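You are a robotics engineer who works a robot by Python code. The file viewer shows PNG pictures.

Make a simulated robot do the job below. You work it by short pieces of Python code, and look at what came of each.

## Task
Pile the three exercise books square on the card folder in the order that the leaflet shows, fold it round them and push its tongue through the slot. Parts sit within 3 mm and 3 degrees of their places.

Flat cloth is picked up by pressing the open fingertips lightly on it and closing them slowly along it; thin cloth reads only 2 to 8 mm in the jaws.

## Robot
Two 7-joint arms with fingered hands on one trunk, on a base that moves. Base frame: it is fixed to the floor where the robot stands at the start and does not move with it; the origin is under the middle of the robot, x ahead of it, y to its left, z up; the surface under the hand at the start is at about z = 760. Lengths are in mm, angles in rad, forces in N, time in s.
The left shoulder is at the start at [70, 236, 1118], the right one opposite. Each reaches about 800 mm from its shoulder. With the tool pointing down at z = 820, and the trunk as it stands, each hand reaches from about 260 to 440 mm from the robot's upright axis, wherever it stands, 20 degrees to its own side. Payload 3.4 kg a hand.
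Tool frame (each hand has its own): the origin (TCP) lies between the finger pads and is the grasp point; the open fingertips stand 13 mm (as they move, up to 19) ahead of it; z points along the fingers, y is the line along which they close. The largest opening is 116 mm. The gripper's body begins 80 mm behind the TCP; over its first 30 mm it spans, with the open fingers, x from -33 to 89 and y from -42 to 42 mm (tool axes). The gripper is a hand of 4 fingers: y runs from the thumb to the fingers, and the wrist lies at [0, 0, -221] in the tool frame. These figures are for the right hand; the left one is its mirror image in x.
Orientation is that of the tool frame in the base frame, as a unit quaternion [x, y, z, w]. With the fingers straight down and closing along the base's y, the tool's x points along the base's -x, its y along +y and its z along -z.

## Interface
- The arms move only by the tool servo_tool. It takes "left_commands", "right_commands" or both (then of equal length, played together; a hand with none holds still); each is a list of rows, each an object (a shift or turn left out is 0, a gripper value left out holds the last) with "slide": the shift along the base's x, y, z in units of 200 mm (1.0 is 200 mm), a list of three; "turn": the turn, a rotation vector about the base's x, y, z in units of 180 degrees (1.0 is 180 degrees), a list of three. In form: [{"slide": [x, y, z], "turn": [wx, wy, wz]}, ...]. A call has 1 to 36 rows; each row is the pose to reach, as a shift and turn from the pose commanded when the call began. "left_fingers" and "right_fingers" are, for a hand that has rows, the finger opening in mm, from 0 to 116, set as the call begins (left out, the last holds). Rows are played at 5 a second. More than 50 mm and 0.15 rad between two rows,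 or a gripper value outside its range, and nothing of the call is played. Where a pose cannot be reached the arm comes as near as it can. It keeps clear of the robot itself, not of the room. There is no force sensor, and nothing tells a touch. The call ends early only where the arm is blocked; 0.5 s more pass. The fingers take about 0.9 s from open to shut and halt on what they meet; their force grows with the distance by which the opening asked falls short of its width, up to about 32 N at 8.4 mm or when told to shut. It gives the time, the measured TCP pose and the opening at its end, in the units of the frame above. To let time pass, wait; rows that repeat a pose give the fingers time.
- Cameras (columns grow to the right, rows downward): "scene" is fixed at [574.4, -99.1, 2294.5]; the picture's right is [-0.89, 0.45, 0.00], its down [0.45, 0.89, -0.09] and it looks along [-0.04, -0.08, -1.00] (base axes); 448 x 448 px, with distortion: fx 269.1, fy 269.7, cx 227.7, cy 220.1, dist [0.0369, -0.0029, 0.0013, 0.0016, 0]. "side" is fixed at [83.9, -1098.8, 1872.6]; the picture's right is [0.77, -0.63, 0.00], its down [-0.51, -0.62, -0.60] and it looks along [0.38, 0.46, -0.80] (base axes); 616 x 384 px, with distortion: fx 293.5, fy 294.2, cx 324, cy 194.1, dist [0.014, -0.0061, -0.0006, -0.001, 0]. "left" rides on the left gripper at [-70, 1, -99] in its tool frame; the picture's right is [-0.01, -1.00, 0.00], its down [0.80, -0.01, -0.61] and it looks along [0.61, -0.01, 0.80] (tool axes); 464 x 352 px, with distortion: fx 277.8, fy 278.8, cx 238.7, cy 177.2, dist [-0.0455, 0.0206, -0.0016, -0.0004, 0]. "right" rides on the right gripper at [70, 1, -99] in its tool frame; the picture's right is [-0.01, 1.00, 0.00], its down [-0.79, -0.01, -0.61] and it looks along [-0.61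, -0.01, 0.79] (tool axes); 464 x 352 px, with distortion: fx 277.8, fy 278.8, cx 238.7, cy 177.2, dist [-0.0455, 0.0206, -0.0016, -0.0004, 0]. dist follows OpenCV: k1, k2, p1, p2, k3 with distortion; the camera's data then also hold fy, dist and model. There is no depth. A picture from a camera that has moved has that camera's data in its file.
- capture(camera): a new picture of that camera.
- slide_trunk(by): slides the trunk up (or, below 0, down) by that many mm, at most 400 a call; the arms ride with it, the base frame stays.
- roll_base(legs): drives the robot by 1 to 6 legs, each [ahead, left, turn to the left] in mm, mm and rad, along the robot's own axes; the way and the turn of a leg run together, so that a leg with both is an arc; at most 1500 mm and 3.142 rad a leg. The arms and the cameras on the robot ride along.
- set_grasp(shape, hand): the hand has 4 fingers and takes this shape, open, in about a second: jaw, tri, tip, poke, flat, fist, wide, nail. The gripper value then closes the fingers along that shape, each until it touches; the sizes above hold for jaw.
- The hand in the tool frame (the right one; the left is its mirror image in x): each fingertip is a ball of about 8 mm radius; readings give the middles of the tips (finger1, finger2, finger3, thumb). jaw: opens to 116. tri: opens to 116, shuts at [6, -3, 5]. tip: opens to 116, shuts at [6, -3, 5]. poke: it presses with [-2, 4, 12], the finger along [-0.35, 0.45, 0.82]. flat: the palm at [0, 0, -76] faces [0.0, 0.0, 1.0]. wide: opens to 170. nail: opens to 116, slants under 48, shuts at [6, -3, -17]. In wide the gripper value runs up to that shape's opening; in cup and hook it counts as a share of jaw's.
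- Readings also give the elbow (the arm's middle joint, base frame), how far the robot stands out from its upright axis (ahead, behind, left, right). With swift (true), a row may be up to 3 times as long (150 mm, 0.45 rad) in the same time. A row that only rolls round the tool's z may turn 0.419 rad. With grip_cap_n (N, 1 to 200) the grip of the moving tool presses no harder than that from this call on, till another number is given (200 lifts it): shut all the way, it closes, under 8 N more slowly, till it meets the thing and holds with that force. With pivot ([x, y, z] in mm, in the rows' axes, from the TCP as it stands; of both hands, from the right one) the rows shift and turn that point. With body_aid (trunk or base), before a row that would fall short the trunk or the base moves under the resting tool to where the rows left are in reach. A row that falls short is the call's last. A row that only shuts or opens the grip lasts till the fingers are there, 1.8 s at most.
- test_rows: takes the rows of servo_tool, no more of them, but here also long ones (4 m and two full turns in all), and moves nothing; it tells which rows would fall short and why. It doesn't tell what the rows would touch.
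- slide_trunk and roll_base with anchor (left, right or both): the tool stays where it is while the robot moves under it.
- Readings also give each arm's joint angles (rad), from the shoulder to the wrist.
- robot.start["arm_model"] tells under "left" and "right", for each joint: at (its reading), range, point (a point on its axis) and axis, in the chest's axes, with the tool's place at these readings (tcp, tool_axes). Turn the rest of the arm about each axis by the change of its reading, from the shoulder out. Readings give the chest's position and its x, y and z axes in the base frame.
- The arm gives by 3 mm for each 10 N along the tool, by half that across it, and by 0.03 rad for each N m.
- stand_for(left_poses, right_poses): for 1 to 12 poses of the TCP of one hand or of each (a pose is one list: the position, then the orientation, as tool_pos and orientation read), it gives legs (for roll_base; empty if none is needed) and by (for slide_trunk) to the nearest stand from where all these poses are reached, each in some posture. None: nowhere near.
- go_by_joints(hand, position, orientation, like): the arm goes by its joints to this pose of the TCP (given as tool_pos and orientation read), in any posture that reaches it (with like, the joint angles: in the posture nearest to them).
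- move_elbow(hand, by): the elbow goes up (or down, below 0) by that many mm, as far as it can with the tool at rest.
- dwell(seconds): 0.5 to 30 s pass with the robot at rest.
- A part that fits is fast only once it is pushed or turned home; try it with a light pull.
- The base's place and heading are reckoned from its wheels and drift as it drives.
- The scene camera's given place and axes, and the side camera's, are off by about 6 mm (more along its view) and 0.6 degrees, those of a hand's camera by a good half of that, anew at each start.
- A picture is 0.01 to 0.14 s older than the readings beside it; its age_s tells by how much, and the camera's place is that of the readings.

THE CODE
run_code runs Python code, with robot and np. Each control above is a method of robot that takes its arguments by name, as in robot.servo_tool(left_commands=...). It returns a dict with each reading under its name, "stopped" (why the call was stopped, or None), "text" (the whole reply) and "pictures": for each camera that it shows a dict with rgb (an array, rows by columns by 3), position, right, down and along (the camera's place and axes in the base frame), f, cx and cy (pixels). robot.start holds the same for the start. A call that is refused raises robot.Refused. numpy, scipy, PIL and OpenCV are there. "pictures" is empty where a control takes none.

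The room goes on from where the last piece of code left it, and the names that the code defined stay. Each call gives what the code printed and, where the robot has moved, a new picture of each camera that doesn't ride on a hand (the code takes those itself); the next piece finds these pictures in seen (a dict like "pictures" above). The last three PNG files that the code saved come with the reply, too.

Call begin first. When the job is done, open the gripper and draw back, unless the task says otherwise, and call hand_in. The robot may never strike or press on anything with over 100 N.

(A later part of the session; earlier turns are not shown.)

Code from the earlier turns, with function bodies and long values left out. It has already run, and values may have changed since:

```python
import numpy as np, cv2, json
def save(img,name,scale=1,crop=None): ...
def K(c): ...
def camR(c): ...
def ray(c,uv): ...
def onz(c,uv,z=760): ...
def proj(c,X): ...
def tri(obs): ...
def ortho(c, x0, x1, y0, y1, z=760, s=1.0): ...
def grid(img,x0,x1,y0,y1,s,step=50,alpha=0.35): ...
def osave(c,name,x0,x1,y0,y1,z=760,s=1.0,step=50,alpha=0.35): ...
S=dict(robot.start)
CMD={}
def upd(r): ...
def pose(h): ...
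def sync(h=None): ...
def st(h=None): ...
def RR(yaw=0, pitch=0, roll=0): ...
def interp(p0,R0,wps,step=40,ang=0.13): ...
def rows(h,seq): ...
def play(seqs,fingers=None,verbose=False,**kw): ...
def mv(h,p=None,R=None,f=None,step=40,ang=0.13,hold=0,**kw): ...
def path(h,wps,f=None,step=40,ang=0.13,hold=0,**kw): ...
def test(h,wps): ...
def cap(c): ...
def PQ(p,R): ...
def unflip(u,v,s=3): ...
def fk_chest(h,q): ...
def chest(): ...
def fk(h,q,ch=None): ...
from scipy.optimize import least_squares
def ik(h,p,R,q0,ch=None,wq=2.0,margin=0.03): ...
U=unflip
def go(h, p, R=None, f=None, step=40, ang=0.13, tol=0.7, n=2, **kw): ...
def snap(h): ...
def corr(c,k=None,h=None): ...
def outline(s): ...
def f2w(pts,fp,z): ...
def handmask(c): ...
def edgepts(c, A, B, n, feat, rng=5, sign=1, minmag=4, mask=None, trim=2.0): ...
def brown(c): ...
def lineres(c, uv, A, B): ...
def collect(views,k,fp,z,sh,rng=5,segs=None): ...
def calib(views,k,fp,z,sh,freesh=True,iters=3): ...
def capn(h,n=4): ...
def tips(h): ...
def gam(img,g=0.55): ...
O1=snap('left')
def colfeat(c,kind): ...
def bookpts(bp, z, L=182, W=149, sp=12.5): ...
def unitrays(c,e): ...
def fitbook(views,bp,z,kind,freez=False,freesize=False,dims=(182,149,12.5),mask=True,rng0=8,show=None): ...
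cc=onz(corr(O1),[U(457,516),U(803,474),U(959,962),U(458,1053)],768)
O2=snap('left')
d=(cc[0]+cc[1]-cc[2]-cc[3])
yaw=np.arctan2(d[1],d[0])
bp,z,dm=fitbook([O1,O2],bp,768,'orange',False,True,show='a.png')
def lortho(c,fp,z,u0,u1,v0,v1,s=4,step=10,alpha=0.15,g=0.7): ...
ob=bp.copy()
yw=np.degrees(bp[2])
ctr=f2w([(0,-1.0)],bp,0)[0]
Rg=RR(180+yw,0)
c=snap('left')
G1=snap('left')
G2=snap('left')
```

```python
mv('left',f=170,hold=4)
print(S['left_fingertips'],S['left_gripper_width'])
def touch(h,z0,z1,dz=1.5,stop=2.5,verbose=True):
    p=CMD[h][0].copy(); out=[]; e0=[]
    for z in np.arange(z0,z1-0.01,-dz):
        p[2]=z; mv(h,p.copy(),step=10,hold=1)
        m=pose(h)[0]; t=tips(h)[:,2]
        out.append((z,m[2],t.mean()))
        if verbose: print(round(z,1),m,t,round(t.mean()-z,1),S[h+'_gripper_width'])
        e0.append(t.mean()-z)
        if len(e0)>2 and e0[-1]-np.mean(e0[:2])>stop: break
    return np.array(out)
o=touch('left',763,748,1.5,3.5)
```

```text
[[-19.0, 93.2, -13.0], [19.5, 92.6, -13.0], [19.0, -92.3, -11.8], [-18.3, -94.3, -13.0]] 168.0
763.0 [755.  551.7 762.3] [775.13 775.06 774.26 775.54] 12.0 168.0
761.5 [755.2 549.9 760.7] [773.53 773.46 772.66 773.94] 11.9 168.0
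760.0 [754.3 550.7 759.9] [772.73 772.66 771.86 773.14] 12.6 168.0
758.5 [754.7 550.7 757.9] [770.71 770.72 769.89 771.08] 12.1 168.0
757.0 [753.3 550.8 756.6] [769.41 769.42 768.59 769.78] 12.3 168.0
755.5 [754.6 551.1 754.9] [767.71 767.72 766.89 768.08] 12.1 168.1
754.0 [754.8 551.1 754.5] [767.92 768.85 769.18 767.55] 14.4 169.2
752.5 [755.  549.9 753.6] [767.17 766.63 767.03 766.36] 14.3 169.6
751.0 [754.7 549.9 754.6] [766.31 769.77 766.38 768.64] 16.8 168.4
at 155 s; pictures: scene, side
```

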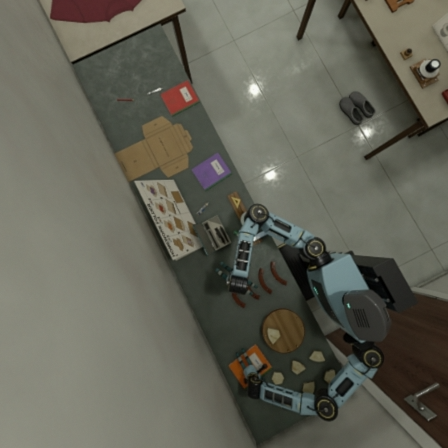

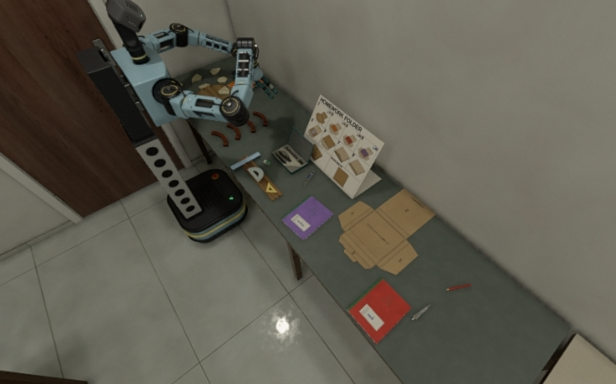

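```python
def fs(h):
    t=tips(h); print(h,'tcp',pose(h)[0],'cmd',CMD[h][0],'w',S[h+'_gripper_width'],'tipz',t[:,2],'ft',np.array(S[h+'_fingertips'])[:,1:].ravel())
mv('left',[ctr[0],ctr[1],759.5],step=5,hold=1); fs('left')
mv('left',f=158,hold=4,grip_cap_n=10); fs('left')
mv('left',f=138,hold=7,grip_cap_n=10); fs('left')
G1=snap('left')
for z in (761,763,765,768,772):
    mv('left',[ctr[0],ctr[1],z],step=2,hold=1); fs('left')
G2=snap('left')
save(gam(np.hstack([G1['rgb'][::-1,::-1],G2['rgb'][::-1,::-1]]),0.7),'a.png',2)
```

```text
left tcp [754.4 551.1 757.3] cmd [755.5  550.84 759.5 ] w 169.5 tipz [771.3 771.8 769.6 772. ] ft [ 94.2 -14.   95.3 -14.5 -92.5 -12.3 -94.  -14.7]
left tcp [754.8 550.6 759.1] cmd [755.5  550.84 759.5 ] w 157.2 tipz [767.1 768.6 766.9 767.1] ft [ 87.2  -8.   88.2  -9.5 -86.   -7.8 -86.1  -8. ]
left tcp [754.6 550.7 761.6] cmd [755.5  550.84 759.5 ] w 147.0 tipz [766.98 767.15 765.63 767.45] ft [ 81.9  -5.4  82.5  -5.5 -81.   -4.  -80.5  -5.9]
left tcp [754.7 550.7 762. ] cmd [755.5  550.84 761.  ] w 146.9 tipz [766.47 767.55 766.03 767.85] ft [ 81.3  -4.5  82.5  -5.5 -81.   -4.  -80.5  -5.9]
left tcp [755.3 551.7 763.1] cmd [755.5  550.84 763.  ] w 146.8 tipz [767.57 768.65 766.92 767.55] ft [ 81.3  -4.5  82.5  -5.5 -80.9  -3.8 -80.1  -4.5]
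left tcp [754.4 550.8 763.9] cmd [755.5  550.84 765.  ] w 146.0 tipz [768.8 767.1 768.4 767.7] ft [ 79.7  -4.9  82.1  -3.2 -78.7  -4.5 -78.7  -3.8]
left tcp [754.9 551.4 769.4] cmd [755.5  550.84 768.  ] w 138.9 tipz [771.63 771.8  771.77 771.3 ] ft [ 76.8  -2.1  77.   -2.2 -76.3  -2.5 -75.5  -2.1]
left tcp [753.8 550.5 772.4] cmd [755.5  550.84 772.  ] w 136.1 tipz [774.35 774.75 773.55 773.45] ft [ 74.8  -1.8  77.   -2.2 -75.1  -1.3 -76.3  -1.2]
at 164 s; pictures: scene, side, a.png
```

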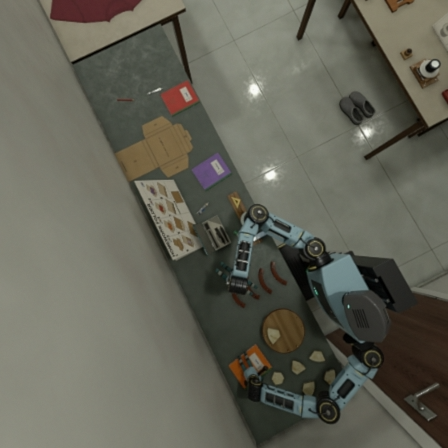

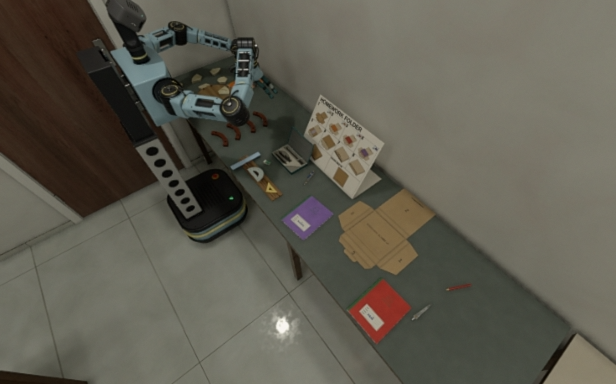

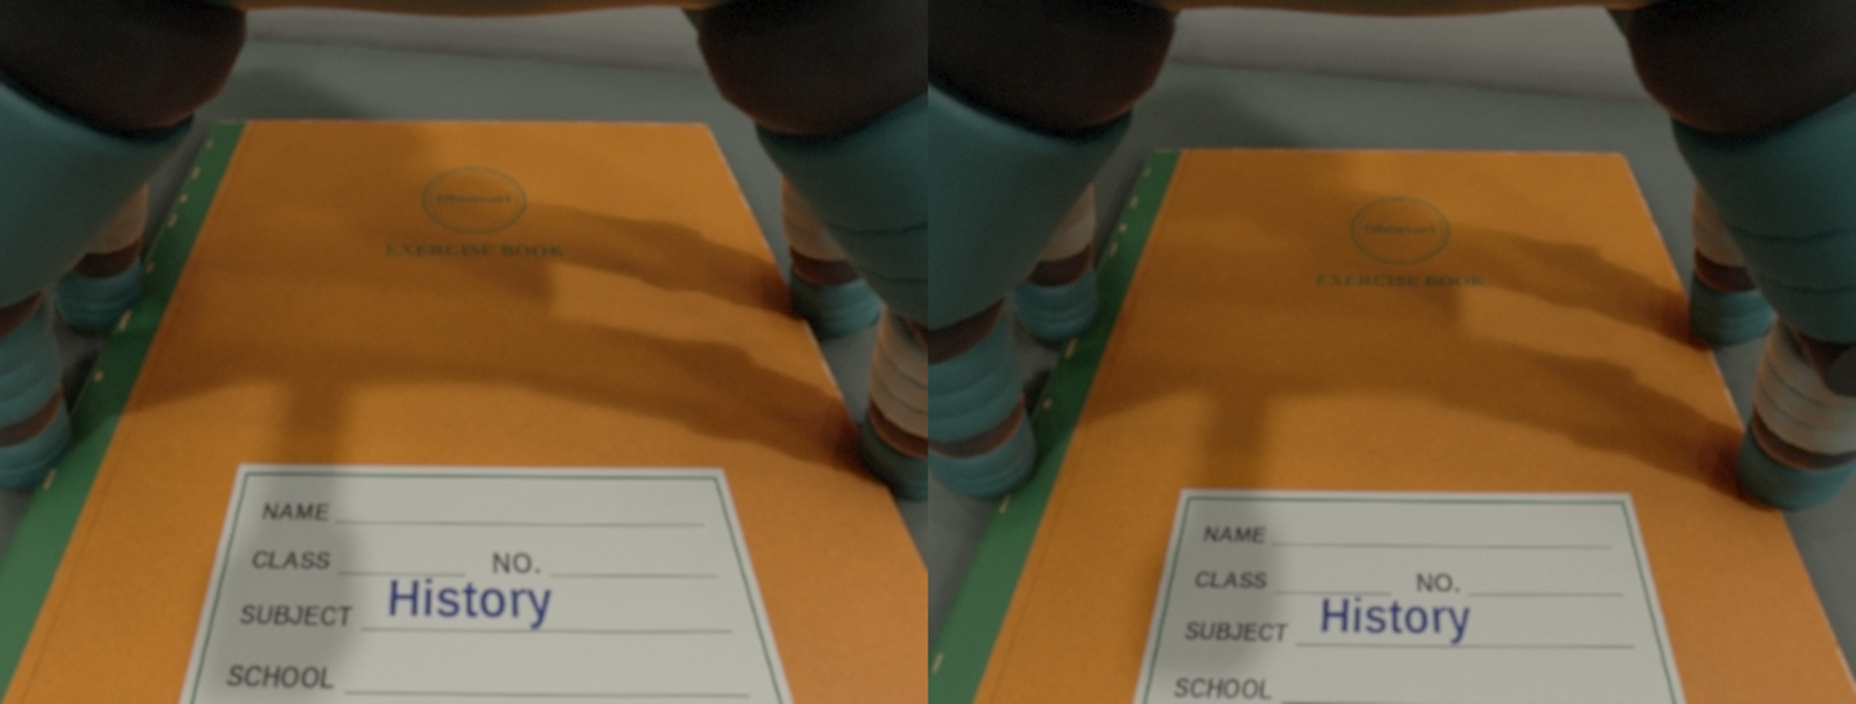

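```python
mv('left',[ctr[0],ctr[1],800],step=15,hold=1,grip_cap_n=200)
mv('left',f=110,hold=4); fs('left')
mv('left',[ctr[0],ctr[1],785],step=10,hold=1)
o=touch('left',782,765,1.0,2.5)
mv('left',[ctr[0],ctr[1],830],step=15,hold=1,f=170)
test('left',[([730,470,850],RR(270,-10)),([750,440,805],RR(279,-35))])
test('left',[([730,600,850],RR(100,-10)),([750,660,815],RR(99,-35))])
```

```text
left tcp [754.3 550.2 797.8] cmd [755.5  550.84 800.  ] w 110.4 tipz [792.83 793.52 793.37 792.98] ft [ 63.1   5.1  62.9   4.4 -63.    4.3 -63.    4.7]
782.0 [754.7 551.4 780.7] [775.73 776.42 776.27 775.88] -5.9 110.7
781.0 [754.5 551.7 779.6] [774.63 775.32 775.17 774.78] -6.0 110.7
780.0 [754.1 550.8 778.7] [773.73 774.42 774.27 773.88] -5.9 110.7
779.0 [754.2 550.8 778.3] [773.33 774.02 773.87 773.48] -5.3 110.7
778.0 [754.3 550.  777.1] [772.13 772.82 772.67 773.18] -5.3 107.4
777.0 [754.3 549.7 777. ] [773.3 772.6 771.3 772.8] -4.5 110.1
776.0 [754.3 549.7 776.9] [771.83 772.62 771.07 772.58] -4.0 110.6
775.0 [754.3 551.1 777.8] [772.73 773.52 774.27 772.48] -1.8 111.0
left hand would fall short: row 1, 2 (row 1: joint 6, 7 at its end (1 is at the shoulder); short by 35.0 mm and 0.559 rad; the last pose is in reach with the trunk moved by -50.0 mm; with body_aid the robot looks for a place from which the rows are in reach)
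left fingertips at the last pose, as now bent (base frame): [[846.0, 431.0, 804.0], [841.0, 462.0, 826.0], [654.0, 433.0, 826.0], [658.0, 402.0, 804.0]]
every row is in reach
left fingertips at the last pose, as now bent (base frame): [[651.0, 669.0, 814.0], [656.0, 638.0, 836.0], [844.0, 667.0, 836.0], [839.0, 698.0, 814.0]]
at 175 s; pictures: scene, side
```

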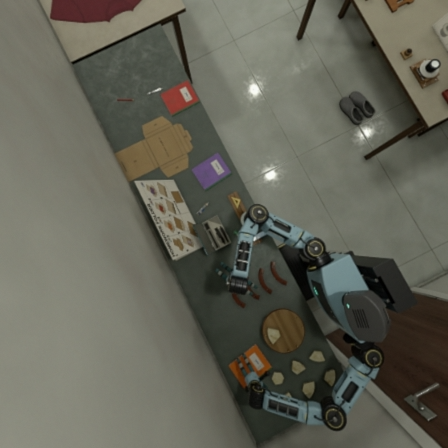

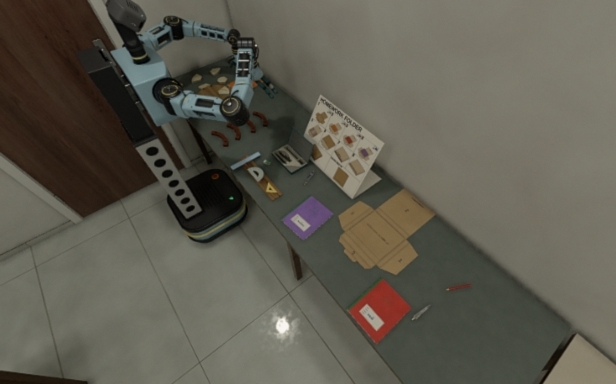

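```python
ims=[]
for capn_ in (4,200):
    mv('left',[ctr[0],ctr[1],775],step=15,hold=1,f=170)
    mv('left',[ctr[0],ctr[1],760],step=5,hold=1,f=160)
    mv('left',f=139,hold=7,grip_cap_n=capn_); fs('left')
    mv('left',[ctr[0],ctr[1],770],step=10); fs('left')
    ims.append(snap('left')['rgb'][::-1,::-1])
    mv('left',hold=2); fs('left')
    ims.append(snap('left')['rgb'][::-1,::-1])
    if S['left_gripper_width']>143: break
save(gam(np.hstack(ims),0.7),'a.png',1)
```

```text
left tcp [754.6 549.7 760.9] cmd [755.5  550.84 760.  ] w 146.4 tipz [765.37 765.42 765.02 766.37] ft [ 80.8  -4.   80.3  -4.  -82.9  -4.6 -82.4  -6. ]
left tcp [754.7 550.9 769.7] cmd [755.5  550.84 770.  ] w 143.9 tipz [772.19 772.45 772.41 773.34] ft [ 77.   -2.2  76.6  -2.4 -77.1  -3.  -78.6  -4. ]
left tcp [754.4 550.8 769.8] cmd [755.5  550.84 770.  ] w 141.8 tipz [770.78 771.15 772.11 771.75] ft [ 74.6  -0.7  75.8  -1.  -76.7  -2.6 -76.8  -2.3]
!! off left [ 0.   -4.24  9.5 ] 1.5
time: 185.7
left_tool_pos: [755.5, 546.6, 769.5]
left_orientation: [0.997, 0.081, 0.003, -0.013]
left_gripper_width: 136.7
left_shape: wide
left_fingertips: [[-18.5, 75.5, -1.9], [18.7, 75.9, -0.3], [19.6, -73.5, 0.2], [-18.8, -73.6, 0.0]]
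left_joint angles: [1.447, 0.552, -1.841, 1.134, -1.548, 1.232, 2.334]
left_elbow: [500.6, 682.6, 1092.8]
right_tool_pos: [606.8, 68.2, 1020.6]
right_orientation: [-0.257, 0.966, -0.001, 0.002]
right_gripper_width: 166.4
right_shape: wide
right_fingertips: [[19.0, 94.0, -13.2], [-19.5, 94.9, -14.3], [-19.7, -92.7, -12.7], [19.2, -91.1, -11.2]]
right_joint an
left tcp [755.5 546.6 769.5] cmd [755.5  550.84 760.  ] w 136.7 tipz [769.33 768.02 771.33 771.22] ft [ 75.5  -1.9  75.9  -0.3 -73.5   0.2 -73.6   0. ]
left tcp [755.5 550.6 772.3] cmd [755.5  550.84 770.  ] w 138.1 tipz [771.83 772.41 771.17 772.79] ft [ 72.9   0.3  73.3  -0.2 -71.2   1.3 -73.2  -0.4]
left tcp [755.5 550.2 772. ] cmd [755.5  550.84 770.  ] w 134.6 tipz [771.8  772.44 771.6  771.95] ft [ 72.9   0.3  73.3  -0.2 -74.3   0.3 -74.3  -0.2]
at 188 s; pictures: scene, side, a.png
```

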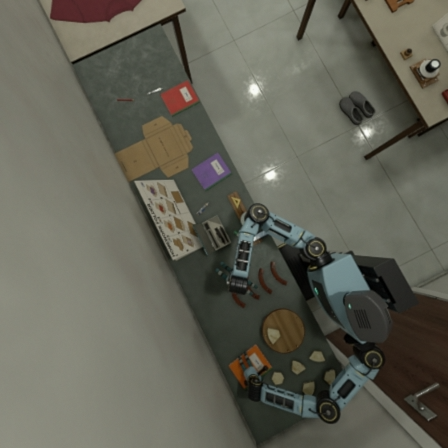

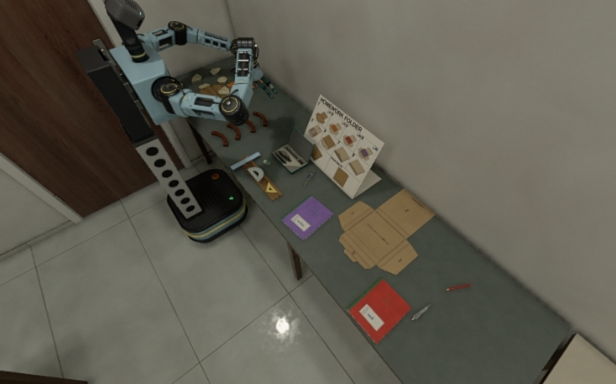

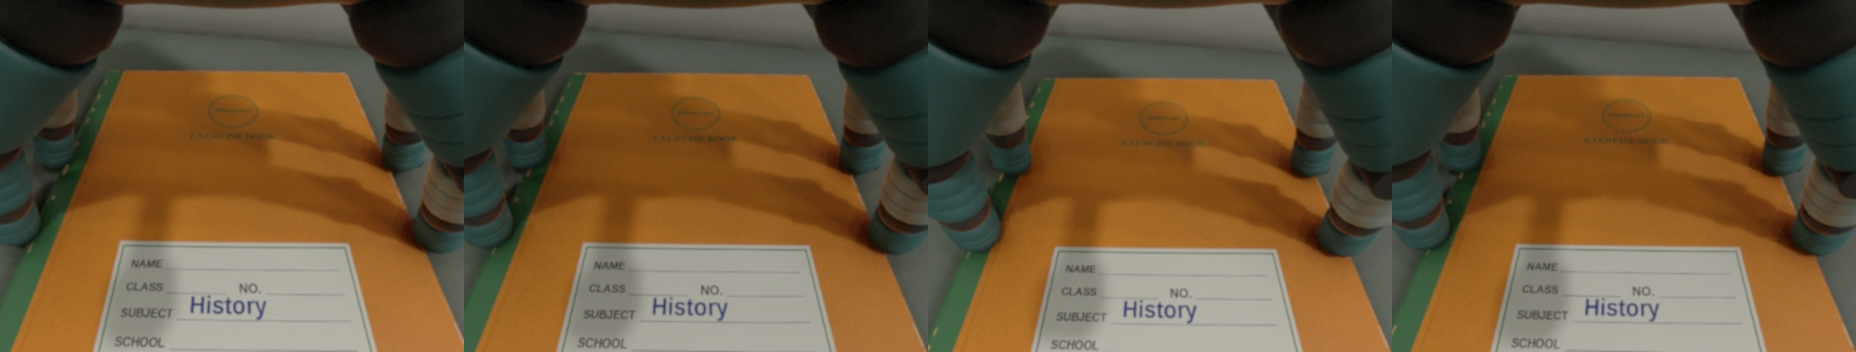

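```python
mv('left',[ctr[0],ctr[1],830],step=15,hold=1,f=170,grip_cap_n=200); fs('left')
go('left',[690,400,960],RR(180,0),n=0)
c=snap('left'); O3=c
osave(corr(c),'a.png',560,940,100,720,762,2.2,50,0.25)
bp,z,dm=fitbook([c],ob,765,'orange',False,False,dims=(184.5,151.5,11))
mv('right',[640,120,980],RR(0,0),hold=2)
c=snap('right'); O4=c
osave(corr(c),'b.png',500,940,-200,450,762,2.2,50,0.25)
st()
```

```text
left tcp [755.3 551.8 827.4] cmd [755.5  550.84 830.  ] w 168.7 tipz [840.47 841.94 840.83 839.56] ft [ 94.7 -12.9  95.3 -14.3 -94.3 -13.6 -93.6 -12.4]
book [757.14 551.28] yaw 9.04 z 765.0 dims [184.5 151.5] n [21, 25, 25, 20] med 0.14
left [690.7 400.2 955.6] x [ 1. -0. -0.] y [ 0. -1.  0.] z [-0. -0. -1.] w 168.7 q [ 1.78  0.44 -1.69  1.49 -1.38  1.55  2.62] el [ 510.5  651.8 1178.7]
right [638.8 121.1 979.6] x [-1.  0.  0.] y [ 0.  1. -0.] z [-0. -0. -1.] w 166.4 q [ 1.51  0.88 -1.26  1.86  1.6  -1.84 -0.59] el [ 447.1 -105.2 1123.2]
t 192.6 base [184.0, 324.9, -0.003] chest [188.2, 326.7, 1127.2] out [554.0, 263.0, 392.0, 502.0]
at 193 s; pictures: scene, side, a.png, b.png
```

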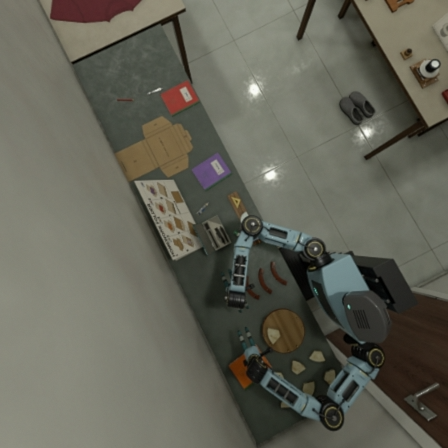

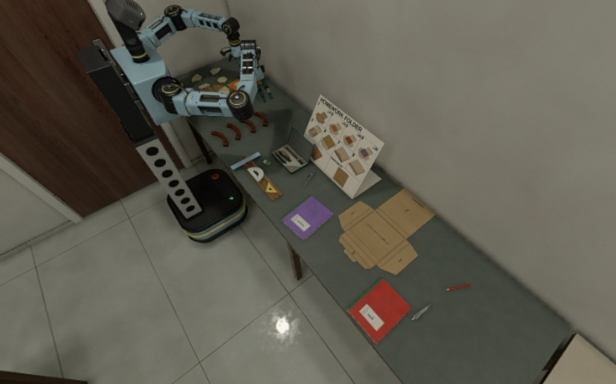

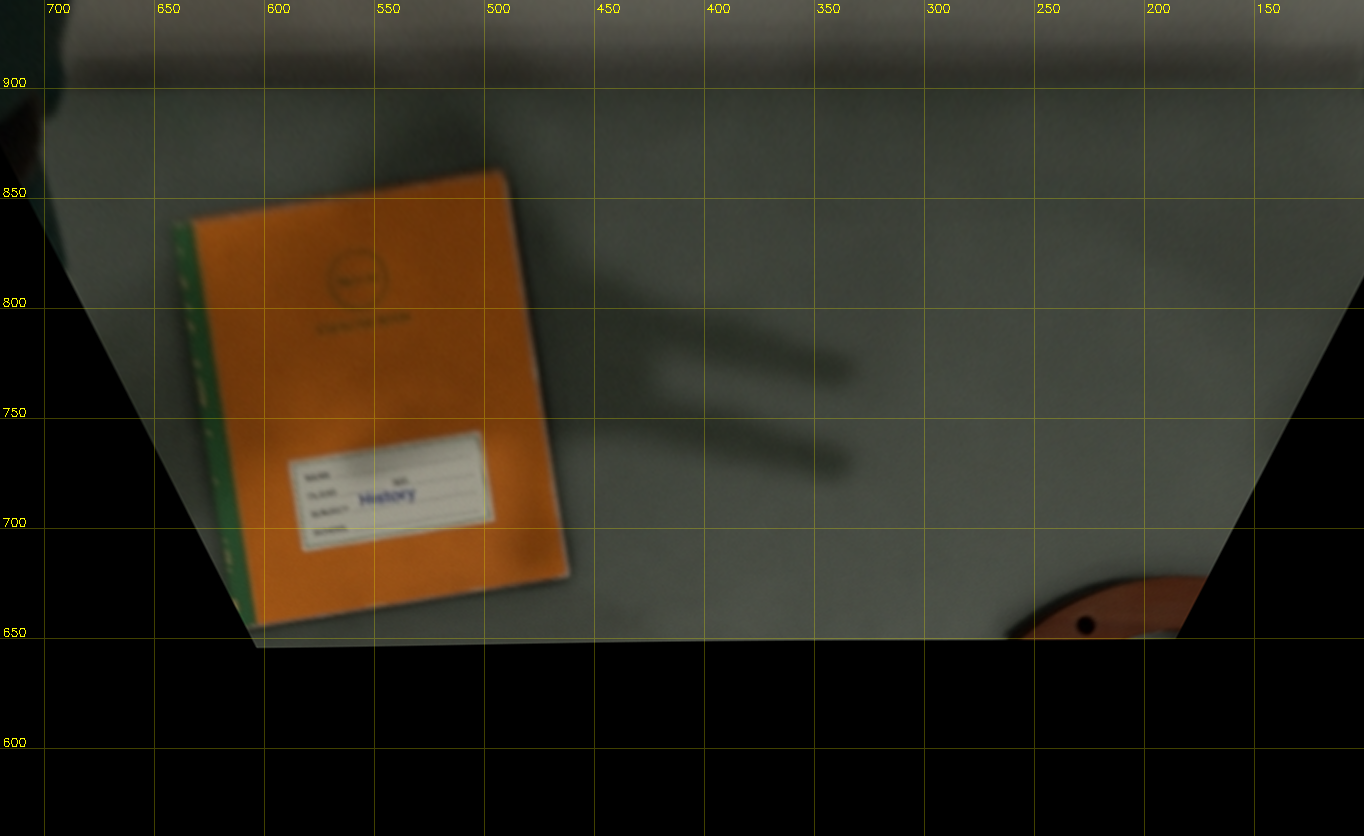

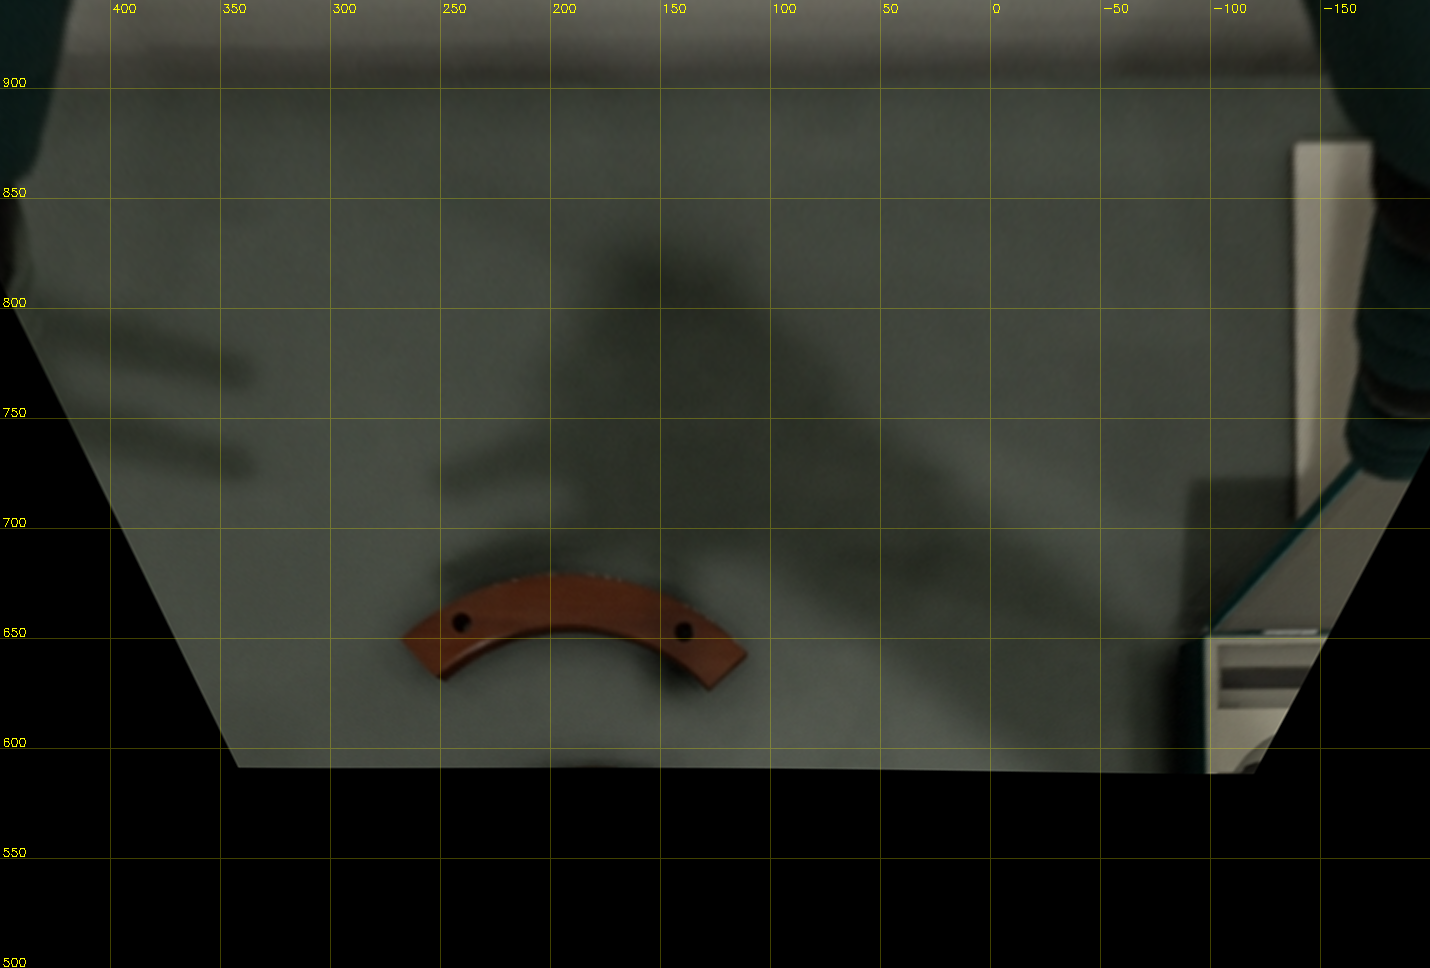

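```python
ob=bp.copy()
mv('right',[620,20,980],RR(0,0))
sync('left')
go('left',[757,551,820],RR(189,0),f=110,n=1); fs('left')
mv('left',[757,551,782],step=15,hold=1); fs('left')
mv('left',[757,551,775.5],step=4,hold=1); fs('left')
a=snap('left')
mv('left',[765,500,775.5],RR(184,0),step=8,hold=1); fs('left')
b=snap('left')
save(gam(np.hstack([a['rgb'][::-1,::-1],b['rgb'][::-1,::-1]]),0.7),'a.png',2)
```

```text
left tcp [757.  551.8 820.3] cmd [757. 551. 820.] w 109.8 tipz [815.9 814.7 815.5 815.9] ft [ 62.7   4.4  63.2   5.6 -63.3   4.8 -62.4   4.4]
left tcp [756.6 552.6 781.5] cmd [757. 551. 782.] w 109.8 tipz [776.97 775.78 776.83 777.22] ft [ 62.7   4.4  63.2   5.6 -63.3   4.8 -62.4   4.4]
left tcp [756.8 553.4 775.9] cmd [757.  551.  775.5] w 109.8 tipz [771.47 770.35 771.13 771.45] ft [ 62.7   4.4  63.2   5.6 -63.3   4.8 -62.4   4.4]
left tcp [765.  499.8 778.1] cmd [765.  500.  775.5] w 107.9 tipz [768.96 769.64 772.14 772.55] ft [ 50.1   8.5  50.8   7.9 -58.1   6.7 -58.    6.2]
at 201 s; pictures: scene, side, a.png
```

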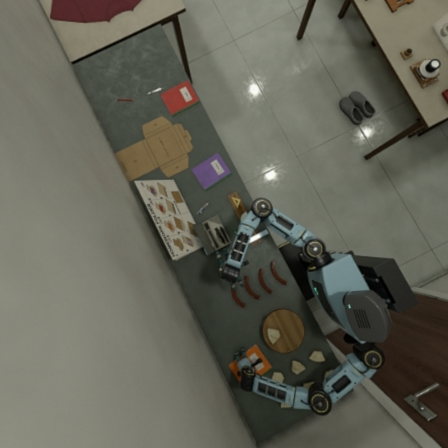

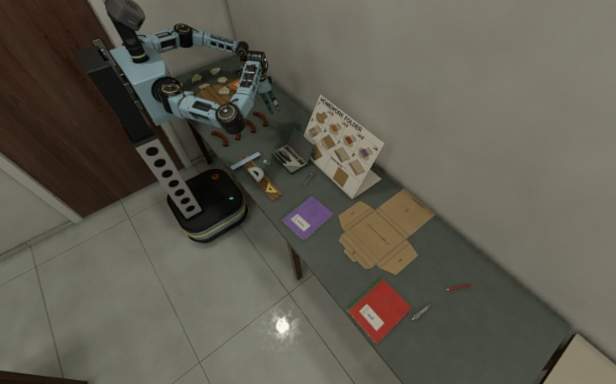

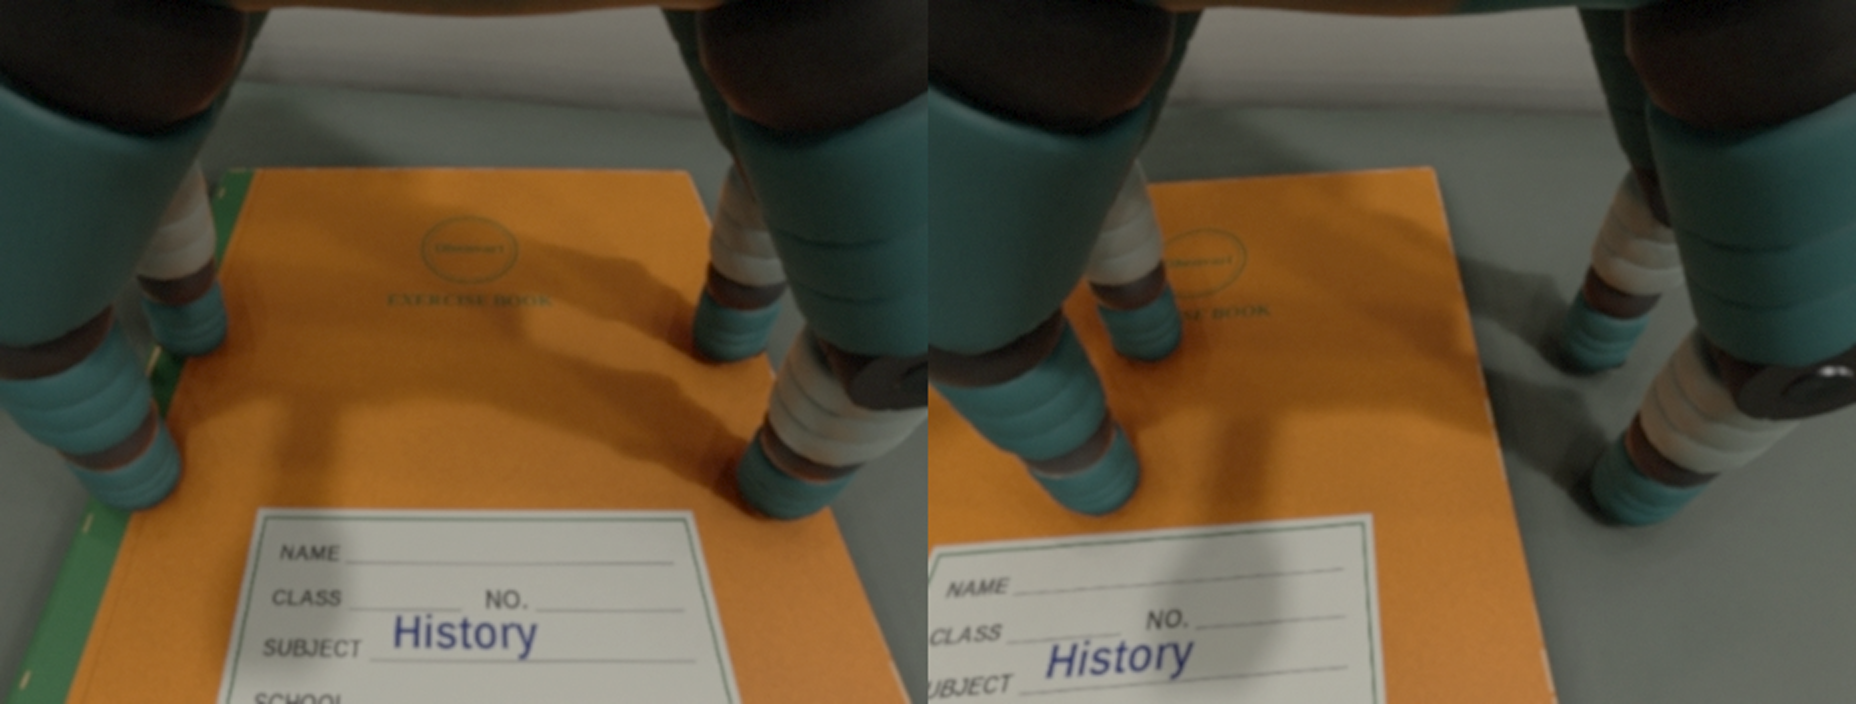

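```python
mv('left',[765,500,800],step=10,hold=2); fs('left')
mv('left',[700,500,930],RR(185,0),f=170,hold=2); fs('left')
c=snap('left')
bp,z,dm=fitbook([c],ob,765,'orange',False,False,dims=(184.5,151.5,11),rng0=12,show='a.png')
```

```text
left tcp [764.5 500.3 801.7] cmd [765. 500. 800.] w 110.2 tipz [796.99 797.47 797.01 796.93] ft [ 63.4   4.8  63.1   4.4 -62.9   4.6 -63.6   4.6]
left tcp [699.9 502.3 931.1] cmd [700. 500. 930.] w 168.2 tipz [942.18 943.59 942.62 945.01] ft [ 90.6 -11.2  93.8 -12.3 -92.2 -11.4 -95.6 -14.1]
book [755.83 552.69] yaw 9.23 z 765.0 dims [184.5 151.5] n [25, 25, 25, 25] med 0.23
at 203 s; pictures: scene, side, a.png
```

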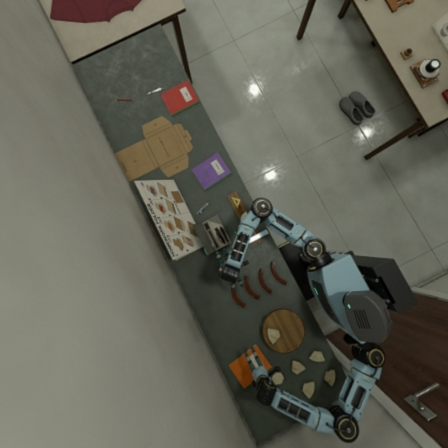

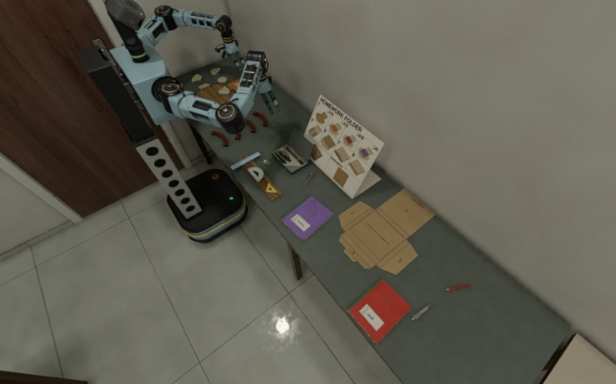

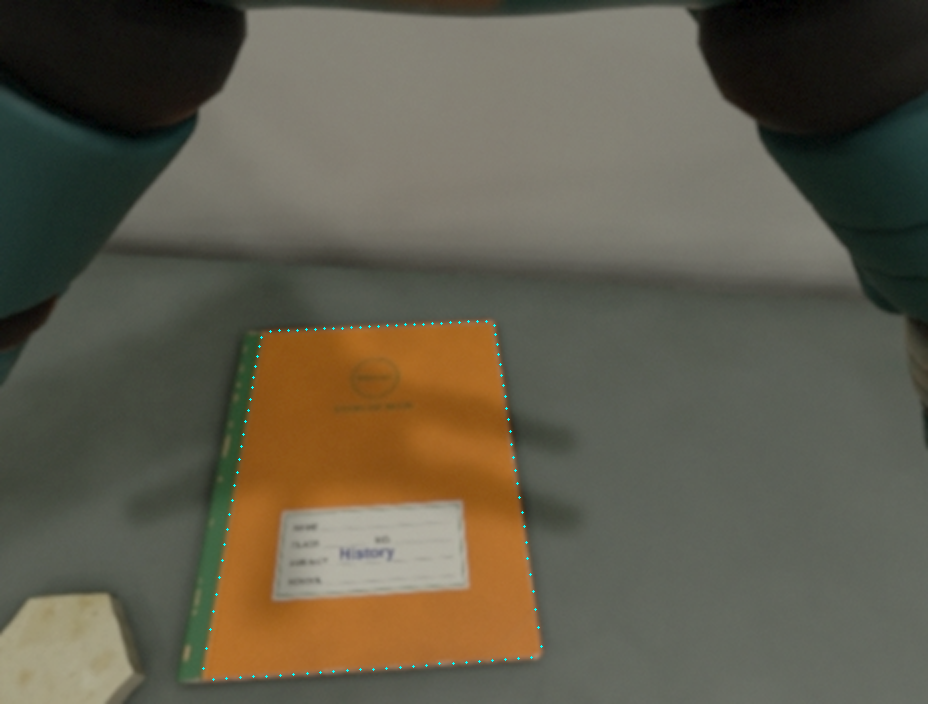

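```python
ob=bp.copy()
def L2W(b,u,v,z): return f2w([(u,v)],b,z)[0]
r=upd(robot.set_grasp(shape='jaw',hand='left'))
yw=np.degrees(ob[2])
go('left',L2W(ob,8,110,840),RR(90+yw,0),f=60,n=1); fs('left')
c=snap('left'); save(gam(c['rgb'][::-1,::-1],0.7),'a.png',2)
print(tips('left'))
osave(corr(O3),'b.png',560,940,400,720,762,2.2,50,0.25)
print(onz(corr(c),[U(0,0)],762))
```

```text
left tcp [745.8 662.8 840. ] cmd [746.09 662.55 840.  ] w 59.5 tipz [835.49 834.42 834.71 834.88] ft [ 37.3   4.2  37.8   5.5 -38.1   5.6 -37.5   5.2]
[[705.86 675.97 835.49]
 [711.66 637.6  834.42]
 [786.51 650.2  834.71]
 [779.71 687.9  834.88]]
[[1183.36  303.57  762.  ]]
at 208 s; pictures: scene, side, a.png, b.png
```

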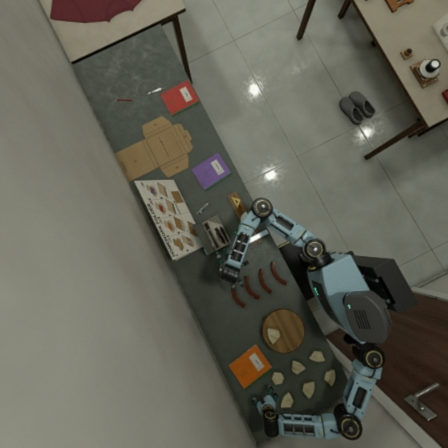

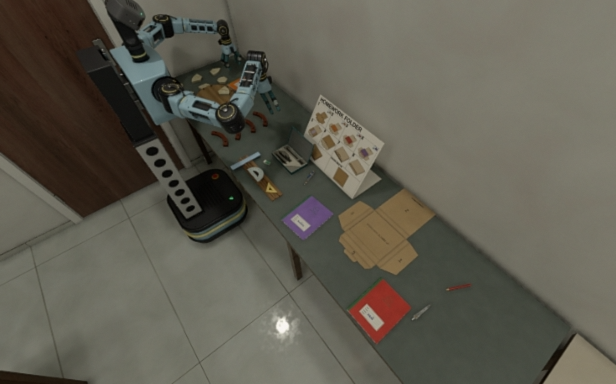

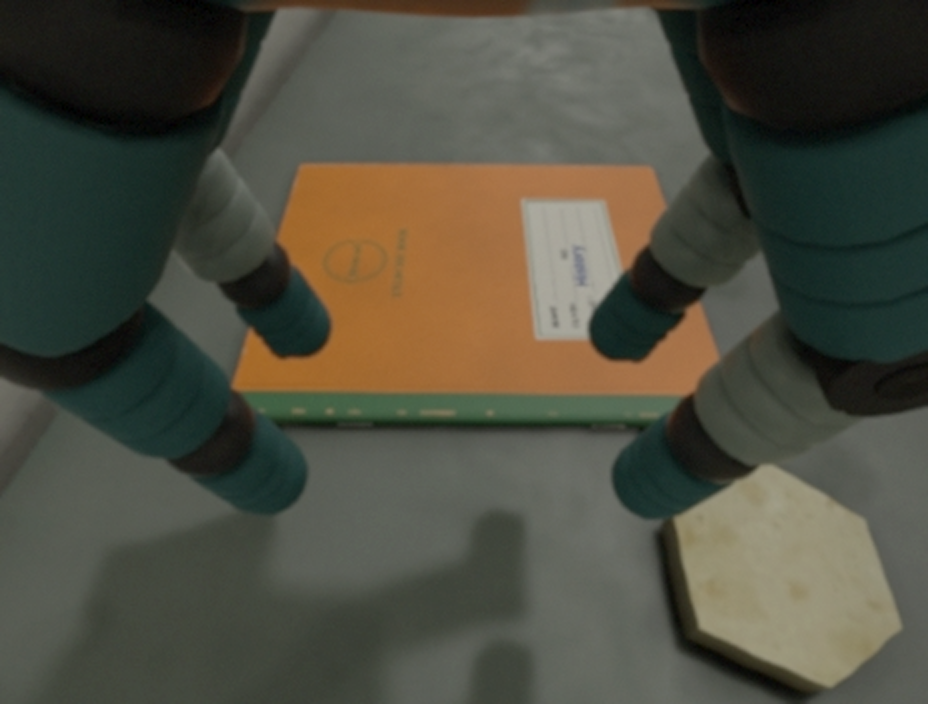

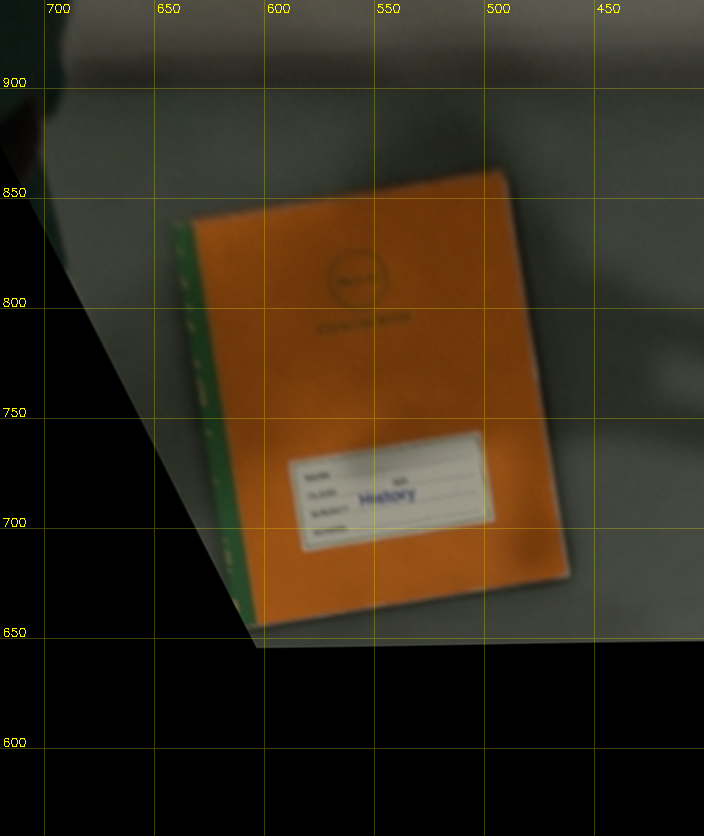

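```python
print(onz(corr(c),[U(663,525,2),U(688,640,2),U(765,465,2)],772),onz(corr(c),[U(660,540,2),U(686,645,2)],760))
go('left',L2W(ob,14,110,790),RR(90+yw,0),n=0,step=20); fs('left'); print(tips('left'))
mv('left',L2W(ob,14,110,774.5),step=5,hold=1); fs('left')
b1=np.array([757.5,522,np.radians(7)])
mv('left',L2W(b1,14,102.7,774.5),RR(97,0),step=6,hold=1); fs('left')
c=snap('left'); save(gam(c['rgb'][::-1,::-1],0.7),'a.png',2)
```

```text
[[683.26 655.44 772.  ]
 [678.14 686.58 772.  ]
 [649.12 629.62 772.  ]] [[680.61 655.52 760.  ]
 [674.58 685.21 760.  ]]
left tcp [751.2 663.8 787.8] cmd [752.02 663.51 790.  ] w 59.5 tipz [783.4  782.32 782.4  782.58] ft [ 37.3   4.2  37.8   5.5 -38.1   5.6 -37.5   5.2]
[[711.25 676.97 783.4 ]
 [717.05 638.6  782.32]
 [791.89 651.2  782.4 ]
 [785.09 688.9  782.58]]
left tcp [751.1 663.3 774.9] cmd [752.02 663.51 774.5 ] w 59.5 tipz [770.39 769.32 769.61 769.78] ft [ 37.3   4.2  37.8   5.5 -38.1   5.6 -37.5   5.2]
left tcp [758.3 625.9 773.7] cmd [758.88 625.64 774.5 ] w 60.0 tipz [769.45 768.26 768.15 770.04] ft [ 37.3   4.2  37.8   5.5 -38.1   5.6 -38.2   3.6]
at 212 s; pictures: scene, side, a.png
```

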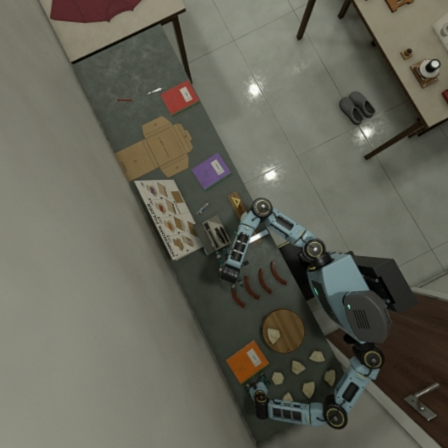

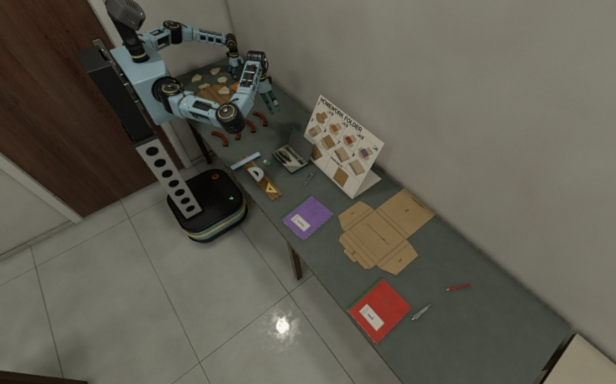

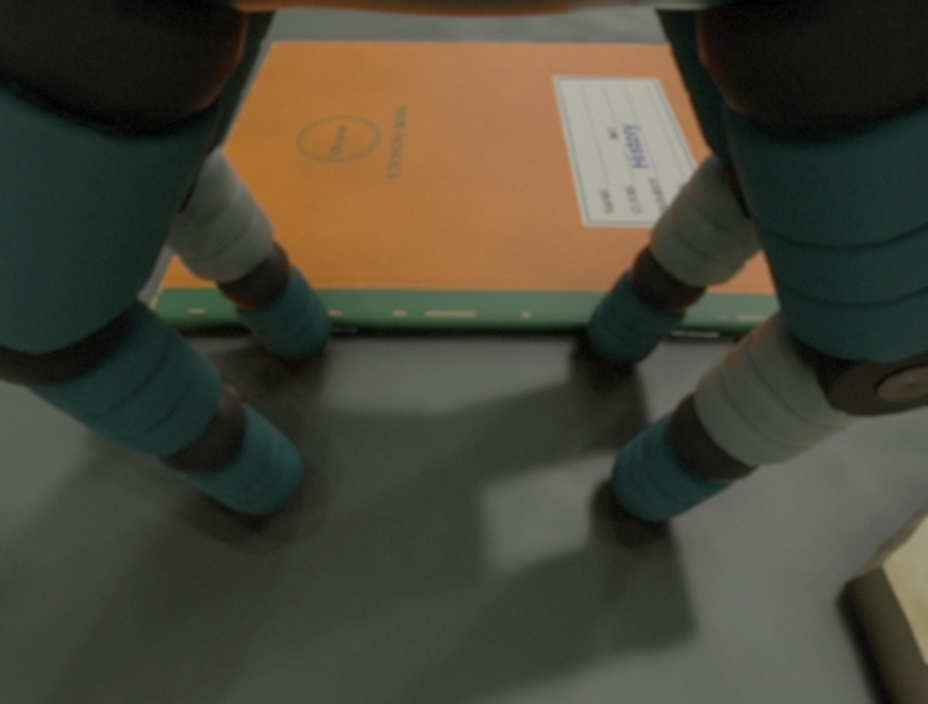

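```python
b2=np.array([768,400,np.radians(-5)])
mv('left',L2W(b2,14,102.7,774.8),RR(85,0),step=7,hold=1); fs('left')
c=snap('left'); save(gam(c['rgb'][::-1,::-1],0.7),'a.png',2)
def tcp_for(h,pt,R,loc): return np.array(pt)-R.apply(loc)
LOW=np.array([0,-66,5.])
wps=[]
for al,v,z in [(15,-95,830),(15,-84,768),(40,-78,785),(65,-70,815),(75,-50,815)]:
    R=RR(-5,0,al); wps.append((tcp_for('right',L2W(b2,0,v,z),R,LOW),R)); print(wps[-1][0])
test('right',wps)
```

```text
left tcp [790.3 500.1 774.3] cmd [790.9  501.09 774.8 ] w 60.0 tipz [769.98 768.9  768.82 770.61] ft [ 37.3   4.2  37.8   5.5 -38.1   5.6 -38.2   3.6]
[765.16 367.58 851.91]
[766.12 378.54 789.91]
[765.33 369.46 831.25]
[763.94 353.54 876.93]
[764.71 362.4  880.05]
every row is in reach
right fingertips at the last pose, as now bent (base frame): [[745.0, 376.0, 975.0], [783.0, 371.0, 976.0], [779.0, 324.0, 795.0], [741.0, 329.0, 796.0]]
at 217 s; pictures: scene, side, a.png
```

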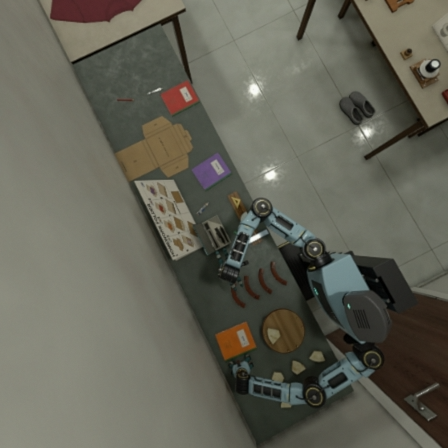

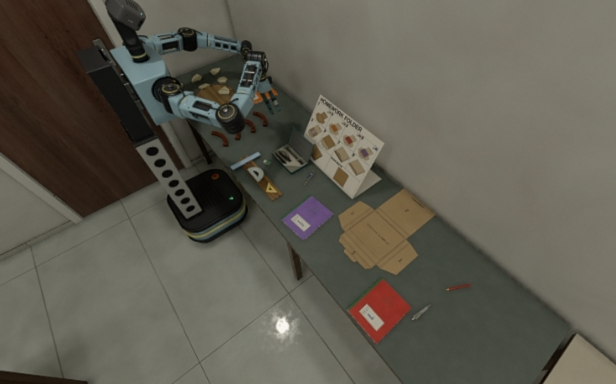

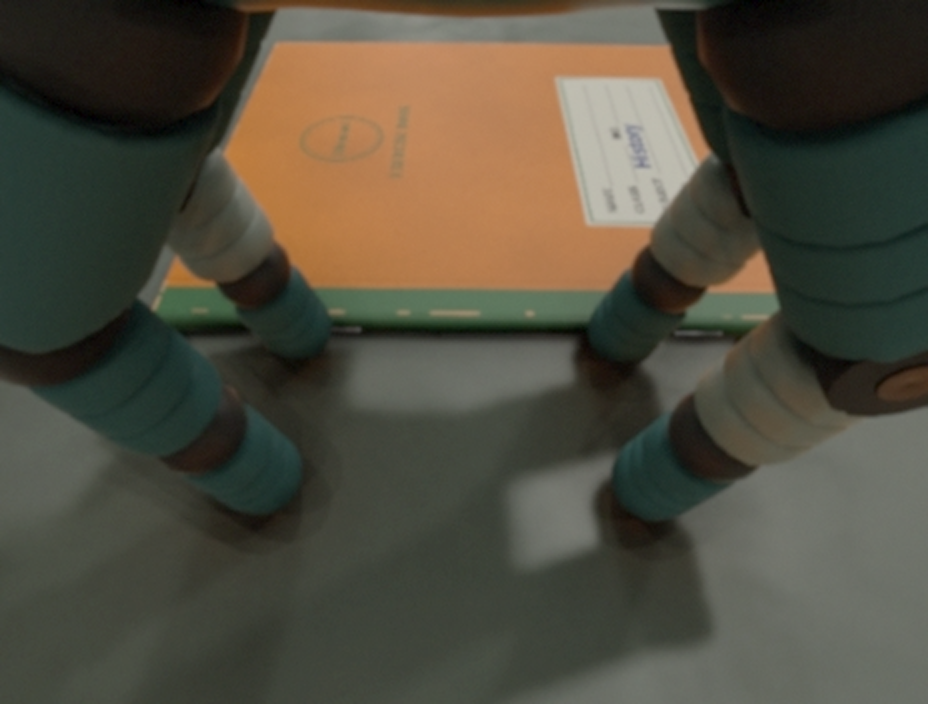

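```python
r=upd(robot.set_grasp(shape='jaw',hand='right'))
sync('right')
go('right',[715,290,900],RR(-5,0,8),n=0); fs('right')
c=snap('right')
bp,z,dm=fitbook([c],b2,765.3,'orange',False,False,dims=(184.5,151.5,11),rng0=10,show='a.png',mask=False)
```

```text
right tcp [717.8 288.6 901.3] cmd [715. 290. 900.] w 116.2 tipz [904.8  906.47 887.1  888.02] ft [ 65.4   5.5  67.1   4.2 -66.9   5.1 -66.3   4.1]
book [767.7  402.27] yaw -4.63 z 765.3 dims [184.5 151.5] n [25, 25, 22] med 0.17
at 220 s; pictures: scene, side, a.png
```

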